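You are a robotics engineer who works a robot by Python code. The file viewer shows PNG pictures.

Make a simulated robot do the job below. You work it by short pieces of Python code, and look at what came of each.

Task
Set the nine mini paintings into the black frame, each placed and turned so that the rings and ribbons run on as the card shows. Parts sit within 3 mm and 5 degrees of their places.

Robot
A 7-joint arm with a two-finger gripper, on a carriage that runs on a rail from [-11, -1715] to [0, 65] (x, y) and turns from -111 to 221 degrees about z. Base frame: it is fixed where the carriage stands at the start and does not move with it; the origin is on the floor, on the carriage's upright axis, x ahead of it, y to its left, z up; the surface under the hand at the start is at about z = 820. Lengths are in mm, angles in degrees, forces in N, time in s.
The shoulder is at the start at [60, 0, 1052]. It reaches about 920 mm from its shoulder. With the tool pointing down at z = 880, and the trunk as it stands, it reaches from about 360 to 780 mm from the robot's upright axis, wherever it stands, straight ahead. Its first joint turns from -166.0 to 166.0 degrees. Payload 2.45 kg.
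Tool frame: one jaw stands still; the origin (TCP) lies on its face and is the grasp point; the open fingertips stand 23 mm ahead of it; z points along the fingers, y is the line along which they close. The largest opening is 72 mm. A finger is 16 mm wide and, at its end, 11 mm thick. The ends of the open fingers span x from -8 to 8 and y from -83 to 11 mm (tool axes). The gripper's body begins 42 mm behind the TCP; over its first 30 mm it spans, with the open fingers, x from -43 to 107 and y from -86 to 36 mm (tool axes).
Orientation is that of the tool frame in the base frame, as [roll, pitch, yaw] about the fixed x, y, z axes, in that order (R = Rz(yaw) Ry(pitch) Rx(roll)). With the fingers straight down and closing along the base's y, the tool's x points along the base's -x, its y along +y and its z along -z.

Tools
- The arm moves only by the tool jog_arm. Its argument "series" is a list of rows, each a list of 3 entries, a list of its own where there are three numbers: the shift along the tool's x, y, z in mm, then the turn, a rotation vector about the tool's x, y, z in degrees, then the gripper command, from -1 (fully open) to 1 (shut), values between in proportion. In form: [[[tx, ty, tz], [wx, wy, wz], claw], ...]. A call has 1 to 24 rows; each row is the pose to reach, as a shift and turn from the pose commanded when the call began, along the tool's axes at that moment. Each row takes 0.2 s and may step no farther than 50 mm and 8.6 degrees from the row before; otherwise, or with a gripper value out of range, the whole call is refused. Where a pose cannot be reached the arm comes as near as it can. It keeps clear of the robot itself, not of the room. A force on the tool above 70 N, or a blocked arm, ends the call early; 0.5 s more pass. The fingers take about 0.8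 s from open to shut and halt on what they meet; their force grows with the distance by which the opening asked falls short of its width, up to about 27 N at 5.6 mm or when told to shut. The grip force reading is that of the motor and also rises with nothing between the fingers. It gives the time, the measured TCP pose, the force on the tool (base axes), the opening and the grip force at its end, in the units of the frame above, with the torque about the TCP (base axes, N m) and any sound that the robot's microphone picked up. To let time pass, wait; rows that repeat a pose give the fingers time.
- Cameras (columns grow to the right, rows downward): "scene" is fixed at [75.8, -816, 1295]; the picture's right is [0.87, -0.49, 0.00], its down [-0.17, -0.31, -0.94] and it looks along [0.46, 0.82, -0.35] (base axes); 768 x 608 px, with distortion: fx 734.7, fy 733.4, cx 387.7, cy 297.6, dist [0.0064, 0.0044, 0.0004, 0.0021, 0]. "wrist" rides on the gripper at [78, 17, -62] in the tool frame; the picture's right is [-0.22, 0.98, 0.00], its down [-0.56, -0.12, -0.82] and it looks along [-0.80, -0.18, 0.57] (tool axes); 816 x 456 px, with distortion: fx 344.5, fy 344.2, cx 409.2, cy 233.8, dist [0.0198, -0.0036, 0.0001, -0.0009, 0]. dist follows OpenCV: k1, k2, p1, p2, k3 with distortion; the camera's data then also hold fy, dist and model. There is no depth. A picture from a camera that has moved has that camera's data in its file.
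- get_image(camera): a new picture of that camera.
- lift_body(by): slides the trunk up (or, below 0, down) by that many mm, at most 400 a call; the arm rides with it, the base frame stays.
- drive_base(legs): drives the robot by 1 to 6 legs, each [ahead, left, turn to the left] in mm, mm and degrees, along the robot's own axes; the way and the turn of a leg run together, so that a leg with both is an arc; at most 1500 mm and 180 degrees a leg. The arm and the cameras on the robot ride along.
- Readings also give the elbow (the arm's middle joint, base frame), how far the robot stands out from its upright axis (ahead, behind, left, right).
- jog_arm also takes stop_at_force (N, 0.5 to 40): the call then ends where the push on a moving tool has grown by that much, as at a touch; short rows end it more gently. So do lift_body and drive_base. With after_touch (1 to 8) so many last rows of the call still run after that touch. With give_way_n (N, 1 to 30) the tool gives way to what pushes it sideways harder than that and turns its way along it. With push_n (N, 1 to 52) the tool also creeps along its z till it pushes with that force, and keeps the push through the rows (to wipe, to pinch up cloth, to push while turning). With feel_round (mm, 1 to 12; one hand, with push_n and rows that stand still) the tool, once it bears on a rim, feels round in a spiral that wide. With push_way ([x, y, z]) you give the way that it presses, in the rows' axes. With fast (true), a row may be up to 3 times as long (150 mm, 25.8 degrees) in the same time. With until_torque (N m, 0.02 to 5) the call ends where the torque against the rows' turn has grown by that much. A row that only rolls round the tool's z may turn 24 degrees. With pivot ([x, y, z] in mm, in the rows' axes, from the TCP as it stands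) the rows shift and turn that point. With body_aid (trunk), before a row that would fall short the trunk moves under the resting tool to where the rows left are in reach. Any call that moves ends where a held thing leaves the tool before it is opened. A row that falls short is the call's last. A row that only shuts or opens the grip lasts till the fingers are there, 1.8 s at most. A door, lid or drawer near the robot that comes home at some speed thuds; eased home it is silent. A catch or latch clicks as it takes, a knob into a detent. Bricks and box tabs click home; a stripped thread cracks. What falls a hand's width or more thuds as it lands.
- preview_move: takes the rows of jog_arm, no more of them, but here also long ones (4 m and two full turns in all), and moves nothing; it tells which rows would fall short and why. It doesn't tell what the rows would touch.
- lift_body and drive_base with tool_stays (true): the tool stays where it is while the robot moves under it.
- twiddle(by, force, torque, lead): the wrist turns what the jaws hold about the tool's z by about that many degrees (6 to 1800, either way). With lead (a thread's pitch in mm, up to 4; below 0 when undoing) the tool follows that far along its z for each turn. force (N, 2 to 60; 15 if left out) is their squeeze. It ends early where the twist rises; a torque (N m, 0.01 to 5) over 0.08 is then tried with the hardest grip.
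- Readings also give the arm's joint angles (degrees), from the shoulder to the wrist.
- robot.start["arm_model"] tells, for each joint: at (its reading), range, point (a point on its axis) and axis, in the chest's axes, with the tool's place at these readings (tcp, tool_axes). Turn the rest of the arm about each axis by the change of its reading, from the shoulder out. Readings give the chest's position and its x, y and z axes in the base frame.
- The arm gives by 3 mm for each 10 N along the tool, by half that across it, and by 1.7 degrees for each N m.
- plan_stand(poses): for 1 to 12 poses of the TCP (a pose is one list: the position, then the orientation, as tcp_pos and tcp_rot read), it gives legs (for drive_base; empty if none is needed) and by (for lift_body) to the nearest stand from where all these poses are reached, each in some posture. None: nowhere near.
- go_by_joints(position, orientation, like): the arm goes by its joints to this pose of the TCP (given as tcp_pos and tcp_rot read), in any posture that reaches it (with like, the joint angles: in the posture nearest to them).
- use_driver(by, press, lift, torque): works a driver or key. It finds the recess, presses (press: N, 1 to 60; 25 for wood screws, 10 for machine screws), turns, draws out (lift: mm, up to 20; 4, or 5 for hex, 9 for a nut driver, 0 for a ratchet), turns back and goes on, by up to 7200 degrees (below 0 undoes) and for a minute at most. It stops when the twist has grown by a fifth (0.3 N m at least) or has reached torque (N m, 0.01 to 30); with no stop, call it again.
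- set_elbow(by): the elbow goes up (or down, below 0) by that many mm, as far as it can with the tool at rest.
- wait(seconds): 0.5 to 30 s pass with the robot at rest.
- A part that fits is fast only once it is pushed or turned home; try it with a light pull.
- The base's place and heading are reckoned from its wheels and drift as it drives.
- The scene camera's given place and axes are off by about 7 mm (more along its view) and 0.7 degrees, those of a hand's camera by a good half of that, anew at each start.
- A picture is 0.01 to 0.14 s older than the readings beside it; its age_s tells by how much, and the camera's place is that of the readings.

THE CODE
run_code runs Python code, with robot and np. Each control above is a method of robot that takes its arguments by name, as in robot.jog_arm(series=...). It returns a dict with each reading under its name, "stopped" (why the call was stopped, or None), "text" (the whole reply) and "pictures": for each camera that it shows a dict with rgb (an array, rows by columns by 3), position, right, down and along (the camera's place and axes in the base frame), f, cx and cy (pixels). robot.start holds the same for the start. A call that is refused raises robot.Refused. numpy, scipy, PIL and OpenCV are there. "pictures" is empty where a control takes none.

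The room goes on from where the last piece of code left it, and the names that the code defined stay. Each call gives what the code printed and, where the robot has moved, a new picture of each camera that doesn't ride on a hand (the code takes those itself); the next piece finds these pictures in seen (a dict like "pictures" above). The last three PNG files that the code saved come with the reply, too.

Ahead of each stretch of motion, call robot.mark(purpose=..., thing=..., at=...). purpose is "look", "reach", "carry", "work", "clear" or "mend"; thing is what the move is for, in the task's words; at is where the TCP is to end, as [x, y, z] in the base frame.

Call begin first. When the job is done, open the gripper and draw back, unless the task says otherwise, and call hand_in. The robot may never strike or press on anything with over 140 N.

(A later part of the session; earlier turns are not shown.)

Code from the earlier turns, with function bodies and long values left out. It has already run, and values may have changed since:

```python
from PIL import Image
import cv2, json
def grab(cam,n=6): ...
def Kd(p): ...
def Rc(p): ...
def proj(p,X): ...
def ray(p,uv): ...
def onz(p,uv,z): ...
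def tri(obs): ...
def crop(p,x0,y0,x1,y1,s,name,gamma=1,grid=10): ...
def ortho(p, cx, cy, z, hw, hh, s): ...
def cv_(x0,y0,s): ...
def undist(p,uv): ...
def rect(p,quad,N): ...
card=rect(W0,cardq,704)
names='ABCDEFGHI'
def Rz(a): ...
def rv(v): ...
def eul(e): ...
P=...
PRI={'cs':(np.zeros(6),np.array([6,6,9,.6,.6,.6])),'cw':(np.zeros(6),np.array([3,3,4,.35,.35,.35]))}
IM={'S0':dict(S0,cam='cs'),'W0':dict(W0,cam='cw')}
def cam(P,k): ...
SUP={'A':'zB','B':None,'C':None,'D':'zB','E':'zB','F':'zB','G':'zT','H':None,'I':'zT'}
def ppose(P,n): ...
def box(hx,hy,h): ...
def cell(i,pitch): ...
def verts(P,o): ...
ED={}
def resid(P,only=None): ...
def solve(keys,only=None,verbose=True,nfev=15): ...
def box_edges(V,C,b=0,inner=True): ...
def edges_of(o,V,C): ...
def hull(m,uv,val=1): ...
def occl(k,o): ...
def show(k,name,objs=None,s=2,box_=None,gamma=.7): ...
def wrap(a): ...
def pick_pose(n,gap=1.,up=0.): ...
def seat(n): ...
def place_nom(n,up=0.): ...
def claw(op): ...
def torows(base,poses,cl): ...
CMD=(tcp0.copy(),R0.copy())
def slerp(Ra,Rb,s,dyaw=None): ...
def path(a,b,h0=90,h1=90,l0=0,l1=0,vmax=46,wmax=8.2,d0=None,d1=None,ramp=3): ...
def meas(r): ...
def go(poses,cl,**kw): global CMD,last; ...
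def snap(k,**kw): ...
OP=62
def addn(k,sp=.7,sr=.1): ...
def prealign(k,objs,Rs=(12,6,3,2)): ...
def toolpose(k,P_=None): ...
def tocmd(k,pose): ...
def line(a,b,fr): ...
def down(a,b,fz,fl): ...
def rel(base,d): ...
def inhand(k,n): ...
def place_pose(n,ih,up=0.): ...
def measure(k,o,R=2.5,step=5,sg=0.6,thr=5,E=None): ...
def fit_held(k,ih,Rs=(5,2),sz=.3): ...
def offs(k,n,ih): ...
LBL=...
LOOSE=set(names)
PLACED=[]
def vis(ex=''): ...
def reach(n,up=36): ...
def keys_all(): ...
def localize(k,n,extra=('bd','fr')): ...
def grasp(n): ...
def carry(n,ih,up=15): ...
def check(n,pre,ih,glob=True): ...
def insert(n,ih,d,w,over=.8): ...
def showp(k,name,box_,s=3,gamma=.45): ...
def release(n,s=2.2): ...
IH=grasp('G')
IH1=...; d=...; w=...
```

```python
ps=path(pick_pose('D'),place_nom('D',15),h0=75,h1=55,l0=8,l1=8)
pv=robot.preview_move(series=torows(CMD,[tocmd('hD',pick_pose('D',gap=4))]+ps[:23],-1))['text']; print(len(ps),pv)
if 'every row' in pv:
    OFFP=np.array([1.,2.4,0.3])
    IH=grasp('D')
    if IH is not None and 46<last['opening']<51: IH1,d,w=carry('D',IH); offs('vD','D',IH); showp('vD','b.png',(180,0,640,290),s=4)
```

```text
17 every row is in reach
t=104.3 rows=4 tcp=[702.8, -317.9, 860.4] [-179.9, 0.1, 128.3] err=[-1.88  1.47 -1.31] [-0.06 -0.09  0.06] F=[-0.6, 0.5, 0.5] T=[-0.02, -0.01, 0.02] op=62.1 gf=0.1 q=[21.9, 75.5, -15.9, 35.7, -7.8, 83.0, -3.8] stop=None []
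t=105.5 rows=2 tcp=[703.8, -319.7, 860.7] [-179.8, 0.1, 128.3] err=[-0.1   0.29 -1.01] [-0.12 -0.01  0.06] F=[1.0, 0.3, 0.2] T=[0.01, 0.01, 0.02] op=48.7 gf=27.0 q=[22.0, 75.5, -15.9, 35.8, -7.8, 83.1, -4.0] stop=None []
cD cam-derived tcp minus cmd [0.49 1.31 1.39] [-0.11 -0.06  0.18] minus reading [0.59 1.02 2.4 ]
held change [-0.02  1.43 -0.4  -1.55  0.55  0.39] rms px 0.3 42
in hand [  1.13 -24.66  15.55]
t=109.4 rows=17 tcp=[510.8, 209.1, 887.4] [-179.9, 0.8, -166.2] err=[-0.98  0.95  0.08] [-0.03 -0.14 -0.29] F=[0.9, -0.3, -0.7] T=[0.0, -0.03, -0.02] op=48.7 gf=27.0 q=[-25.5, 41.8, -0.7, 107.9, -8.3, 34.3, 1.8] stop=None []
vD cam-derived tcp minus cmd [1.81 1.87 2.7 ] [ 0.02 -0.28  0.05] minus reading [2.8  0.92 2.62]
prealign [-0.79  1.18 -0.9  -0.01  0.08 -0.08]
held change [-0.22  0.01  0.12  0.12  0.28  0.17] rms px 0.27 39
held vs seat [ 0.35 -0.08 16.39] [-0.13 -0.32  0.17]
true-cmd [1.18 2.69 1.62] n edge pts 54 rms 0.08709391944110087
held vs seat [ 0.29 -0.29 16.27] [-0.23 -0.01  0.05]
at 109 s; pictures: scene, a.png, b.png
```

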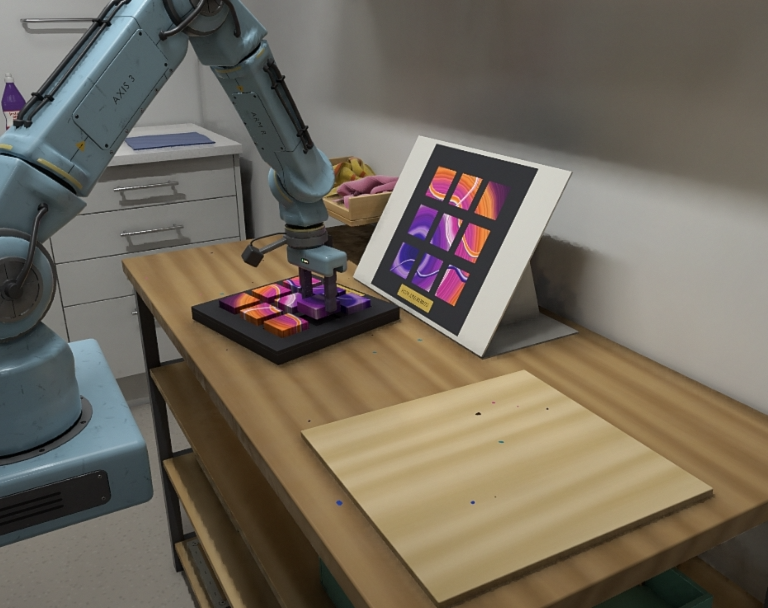

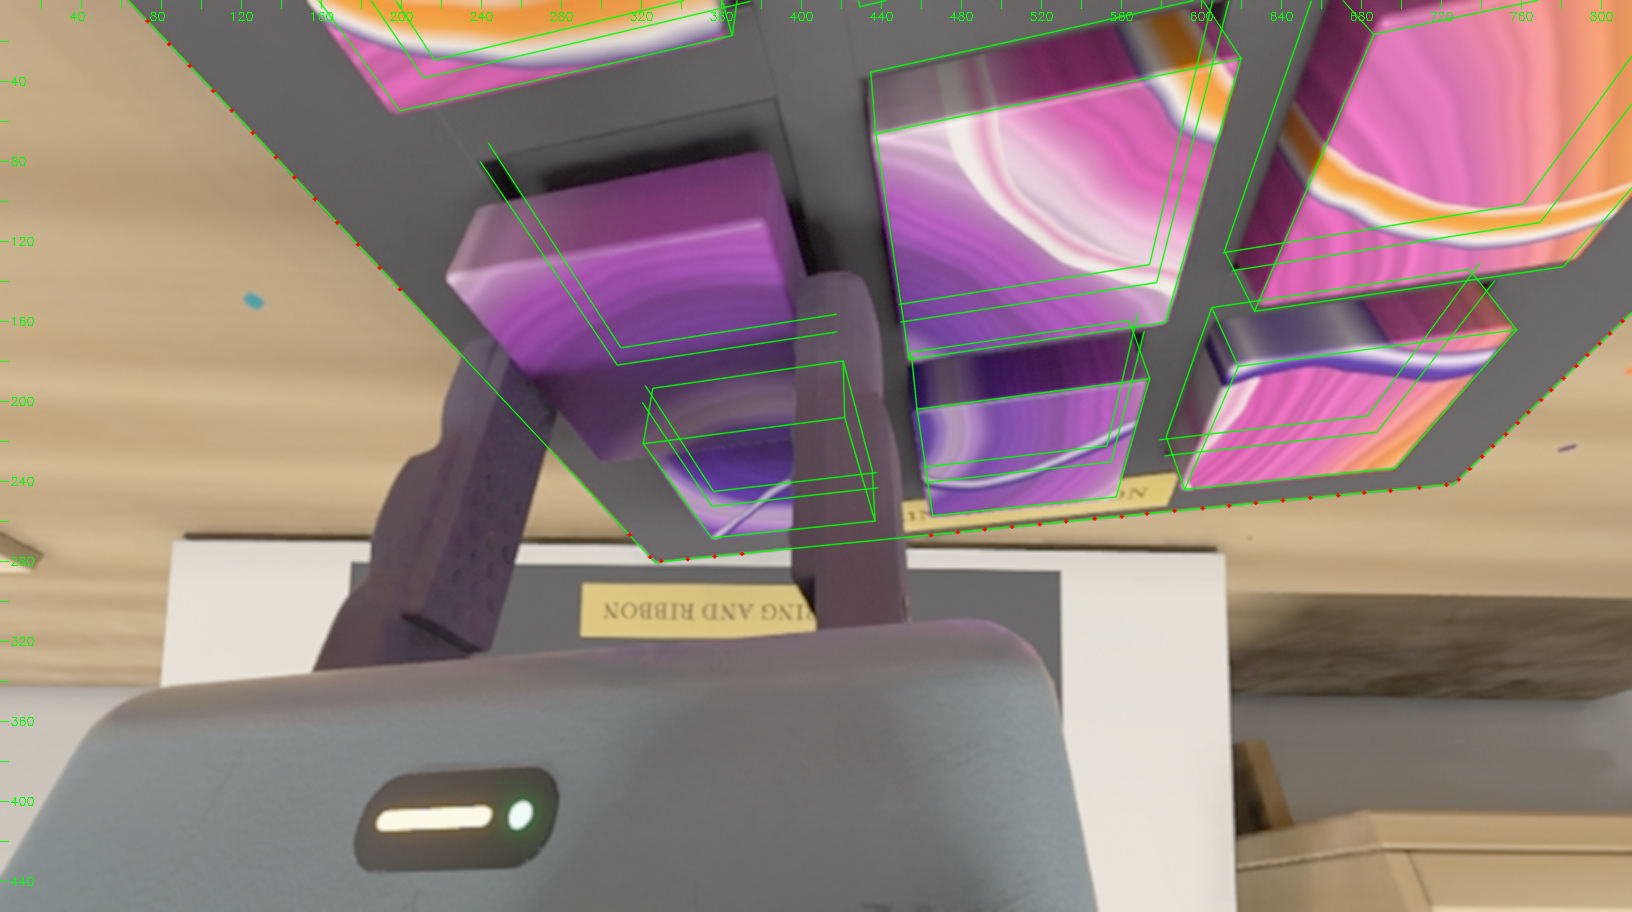

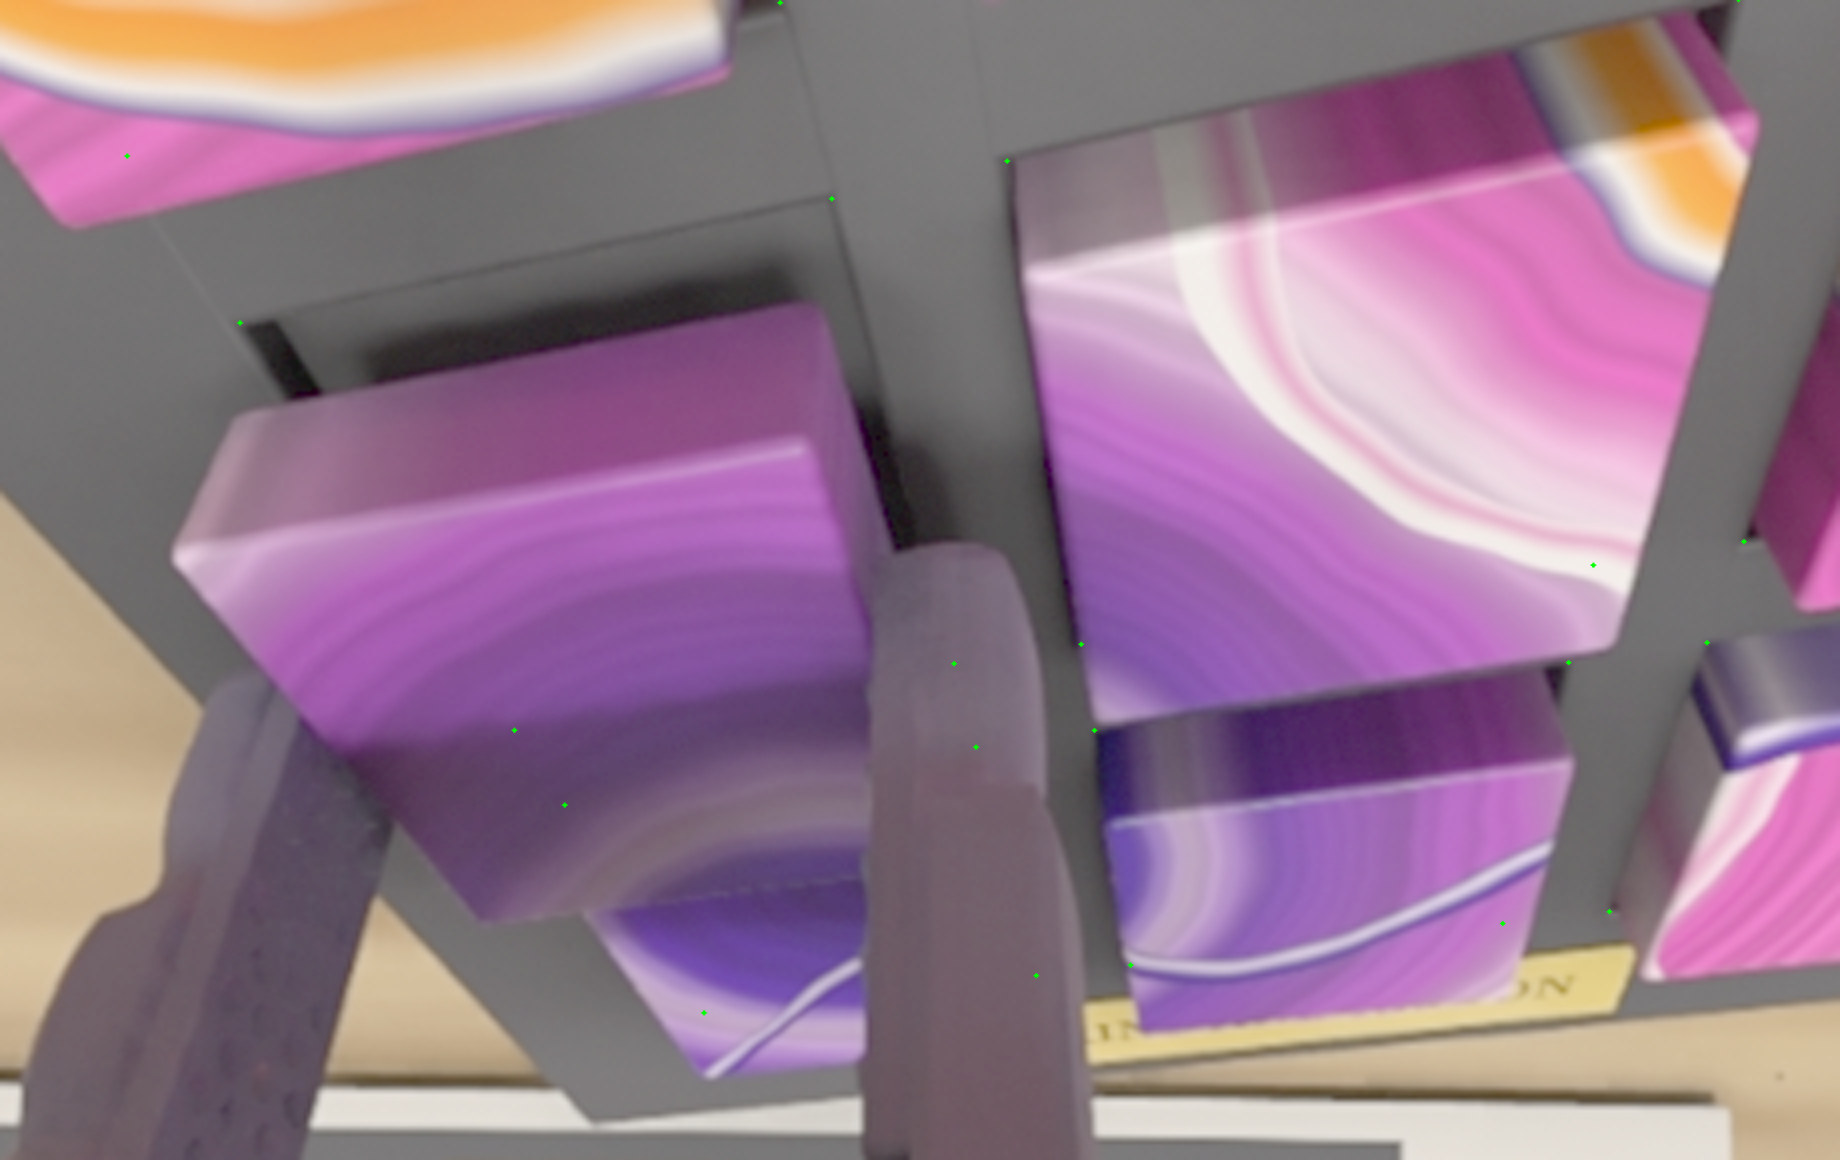

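```python
if insert('D',IH1,d,w,over=.2):
    b=CMD; end=(np.array([385,215,1000.]),b[1])
    robot.mark(purpose='clear',thing=LBL['D'],at=end[0].tolist())
    ps=[b]+[rel(b,q) for q in [(0,2.2,-2.5),(0,2.2,-11),(0,2.2,-24)]]
    ps2=path(ps[-1],end,h0=70,h1=0,ramp=1)
    r=go(ps+ps2,[claw(OP)]*4+[-1]*len(ps2))
    LOOSE.discard('D'); PLACED.append('D'); c,R=seat('D'); SUP['d']='fr'; P['pd']=np.array([c[0],c[1],P['fr'][2]])
    snap('end',vis=vis()); addn('end'); prealign('end',['fr'],Rs=(8,4,2))
    show('end','a.png',objs=['p'+n.lower() for n in names],gamma=.6)
    SE=grab('scene',10); IM['SE']=dict(SE,cam='cs',vis=vis())
    def fview(k,s=2.2):
        c=cam(P,k); N=int(260*s); v,u=(np.mgrid[0:N,0:N]+.5)/s-130
        o,R=seat('E'); X=np.stack([u,-v,0*u],-1)@R.T+o; m=proj(c,X).astype(np.float32)
        return cv2.remap(c['rgb'],m[...,0],m[...,1],cv2.INTER_CUBIC)
    a=fview('end'); cc=np.full_like(a,50); n_=int(180.5*2.2); o_=(a.shape[0]-n_)//2; cc[o_:o_+n_,o_:o_+n_]=cv2.resize(card,(n_,n_),interpolation=cv2.INTER_AREA)
    Image.fromarray(np.hstack([cc,a,fview('SE')])).save('c.png')
```

```text
t=110.6 rows=5 tcp=[512.5, 208.6, 873.0] [-179.7, 0.7, -166.1] err=[0.71 0.81 2.26] [-0.25 -0.09 -0.19] F=[-0.3, -0.7, 5.8] T=[-0.19, 0.12, 0.0] op=48.7 gf=27.0 q=[-25.6, 43.6, -0.9, 107.9, -7.8, 32.3, 2.4] stop=None []
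sD cam-derived tcp minus cmd [1.5  1.73 3.66] [-0.25  0.02 -0.18] minus reading [0.79 0.91 1.39]
prealign [ 0.51  3.88 -0.87 -0.63 -0.37  0.17]
held vs seat [ 1.88 -1.73  1.87] [-0.04  0.63  0.12]
SEATED
t=113.5 rows=9 tcp=[384.3, 214.8, 999.5] [-179.8, 0.9, -166.1] err=[-0.7 -0.2 -0.5] [-0.1  -0.26 -0.19] F=[1.1, -1.0, -0.8] T=[0.0, 0.03, 0.02] op=72.0 gf=0.1 q=[-34.6, 19.0, -1.2, 125.8, -10.5, 40.0, 9.5] stop=None []
end cam-derived tcp minus cmd [ 0.71 -0.26  1.53] [-0.08 -0.29 -0.07] minus reading [ 1.41 -0.06  2.03]
prealign [-0.69  1.07 -0.9   0.05 -0.06 -0.02]
at 114 s; pictures: scene, b.png, a.png, c.png
```

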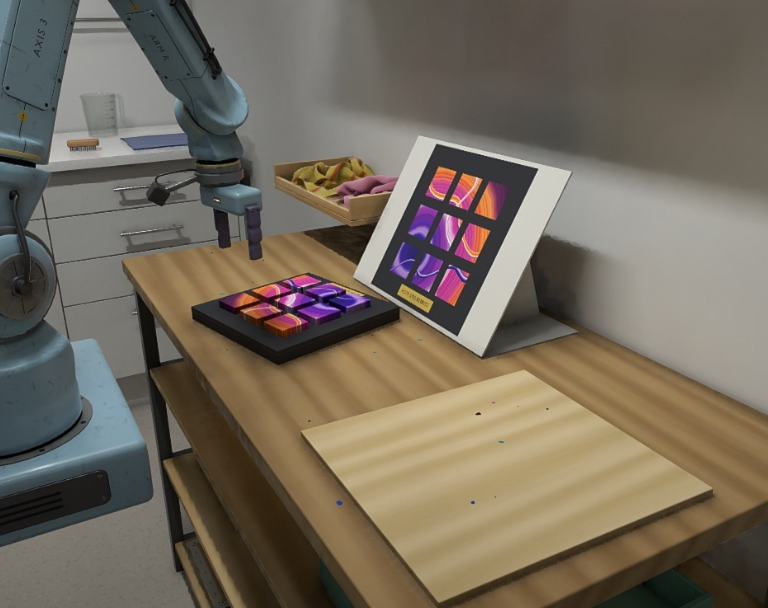

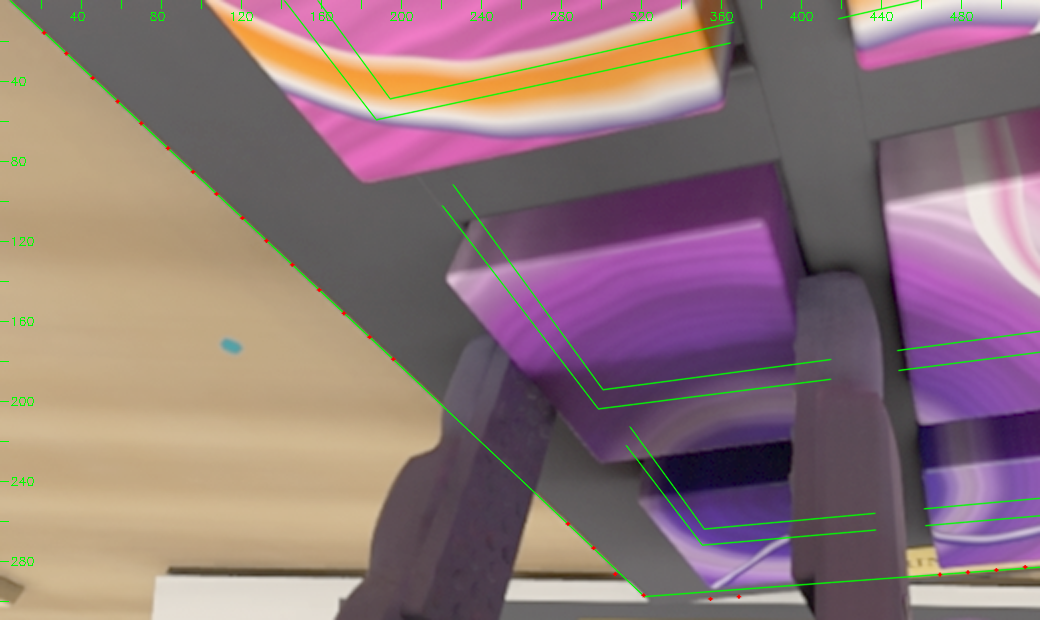

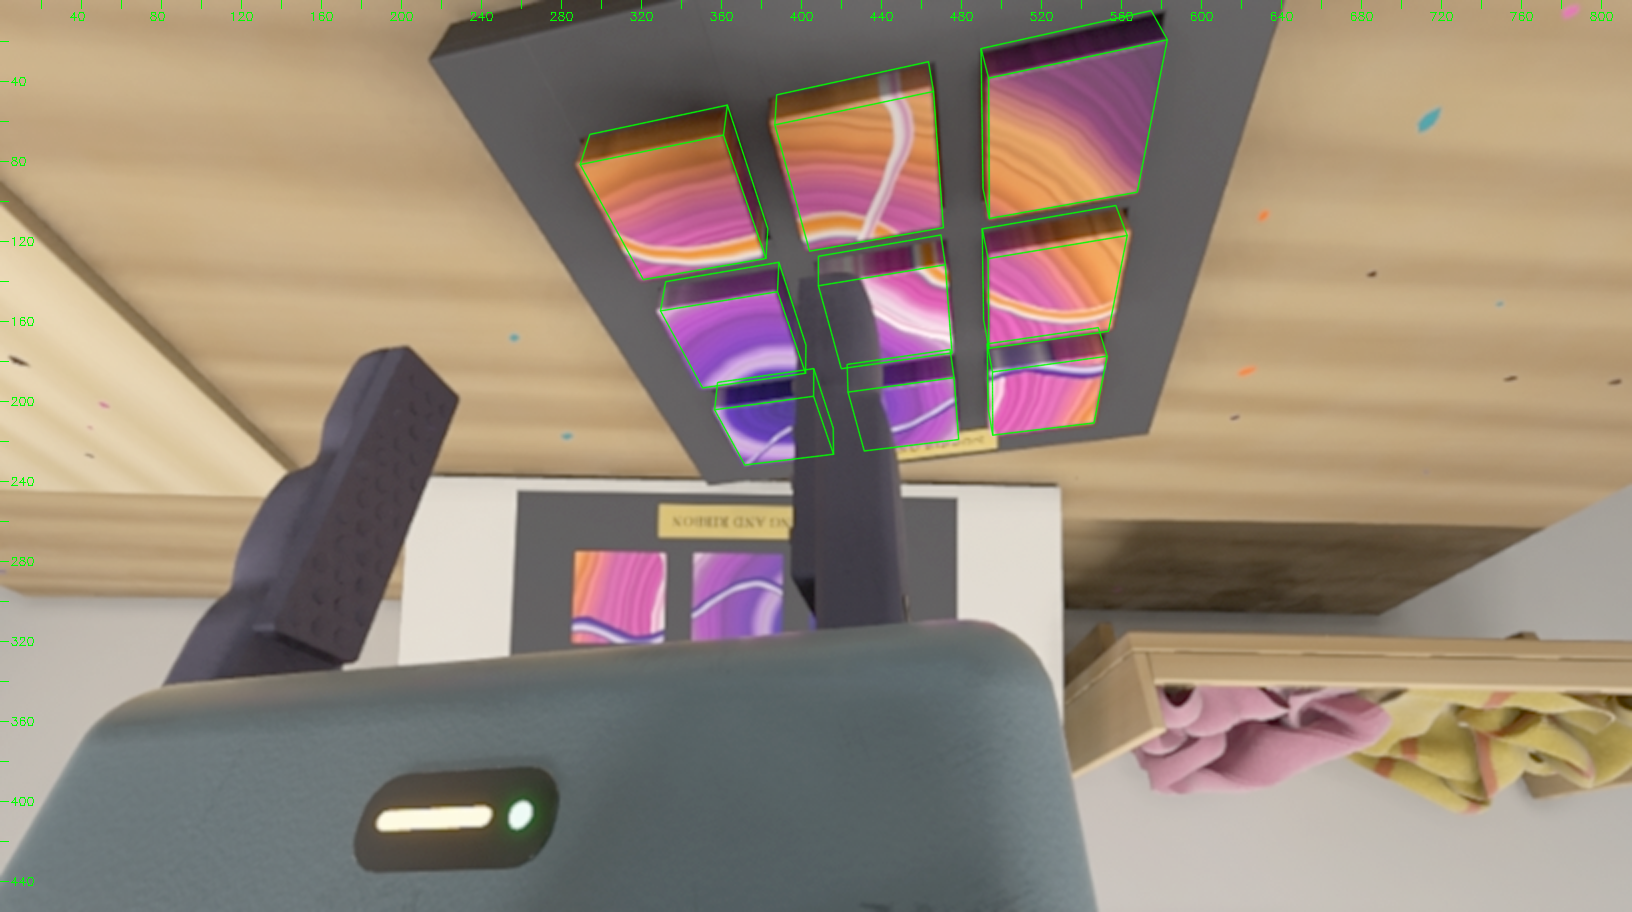

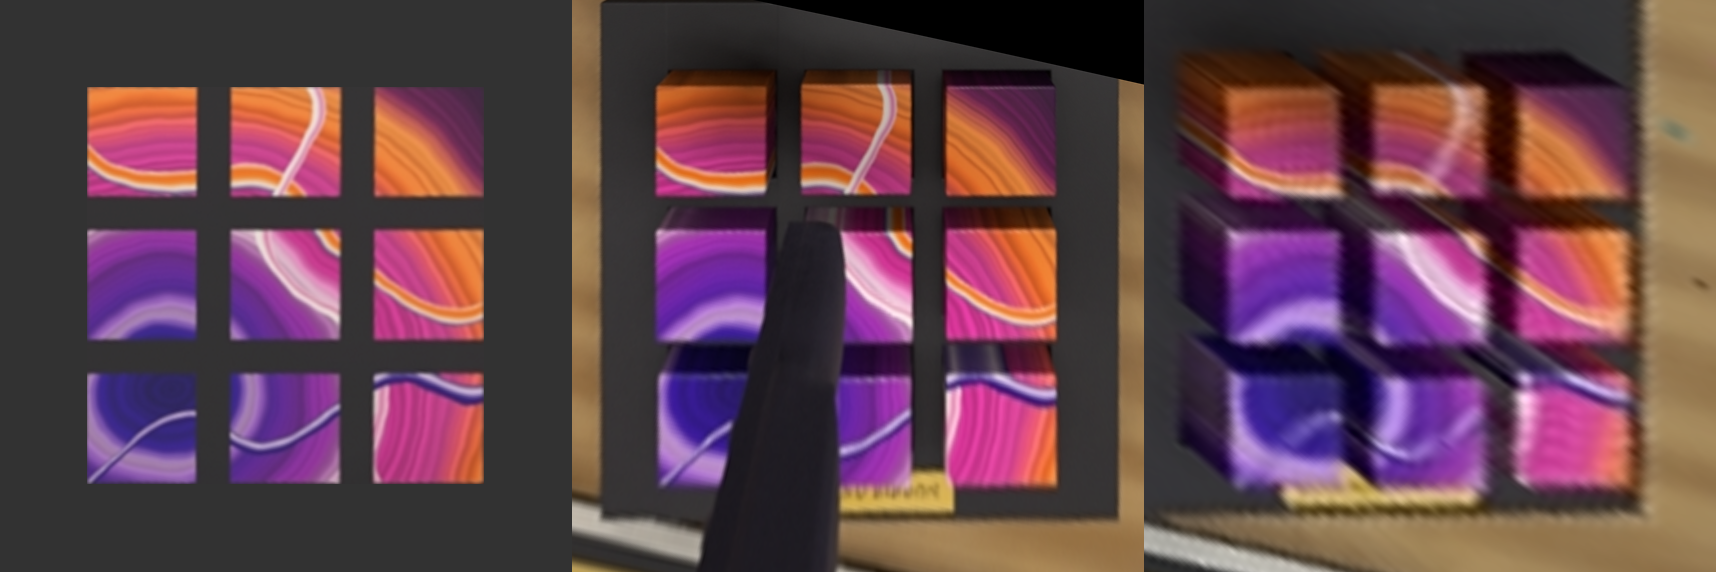

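```python
for n in names:
    m=n.lower(); c,R=seat(n); SUP[m]=None; P['p'+m]=np.array([c[0],c[1],P['fr'][2],c[2]+.5,0,0])
    PRI['p'+m]=(P['p'+m].copy(),np.array([5,5,5,5,3,3.]))
for n in names:
    o='p'+n.lower(); c,R=seat(n)
    for R_ in (3,2):
        for k in ('end','SE'):
            E=[e for e in box_edges(verts(P,o),cam(P,k)['position'],inner=(k=='SE')) if max(e)<4]
            measure(k,o,R=R_ if k=='end' else 1.5,E=E,step=3)
        solve([o],only=lambda k,oo:oo==o,verbose=False)
    v=P[o]; print(n,'offset',R.T@(np.array([v[0],v[1],v[3]])-c),'turn',round(v[2]-P['fr'][2],1),'tilt',v[4:])
crop(SE,180,260,410,375,7,'a.png',gamma=0.6)
```

```text
A offset [-1.36  0.56  0.38] turn 0.9 tilt [ 0.51 -0.39]
B offset [-0.79  1.07  0.57] turn 0.0 tilt [ 0.17 -0.33]
C offset [-1.6   1.44  1.69] turn 1.3 tilt [2.55 0.19]
D offset [-1.48  0.17  0.39] turn 0.3 tilt [ 0.98 -0.66]
E offset [ 0.09 -0.87  0.04] turn 0.5 tilt [ 0.84 -0.39]
F offset [-0.09  0.05 -0.31] turn -0.1 tilt [ 0.29 -0.43]
G offset [-0.36  1.7   0.44] turn 1.3 tilt [0.96 0.12]
H offset [-0.42 -0.68  0.2 ] turn -0.2 tilt [ 0.42 -0.13]
I offset [ 0.07 -0.82 -0.71] turn 0.0 tilt [ 0.63 -0.91]
at 114 s; pictures: a.png
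```

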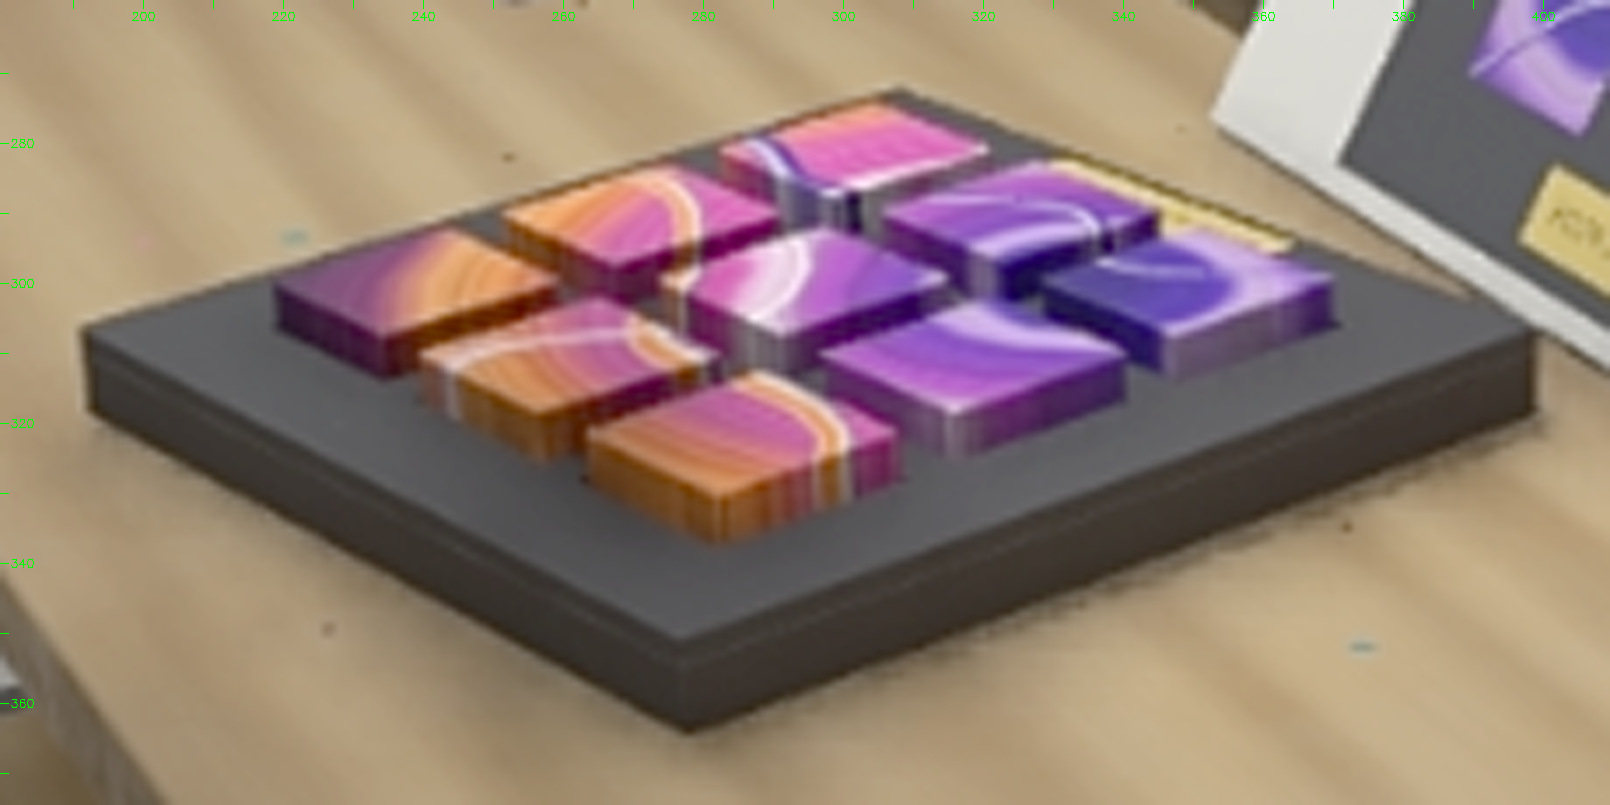

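Request:
hand_in()

```text
Handed in.
```

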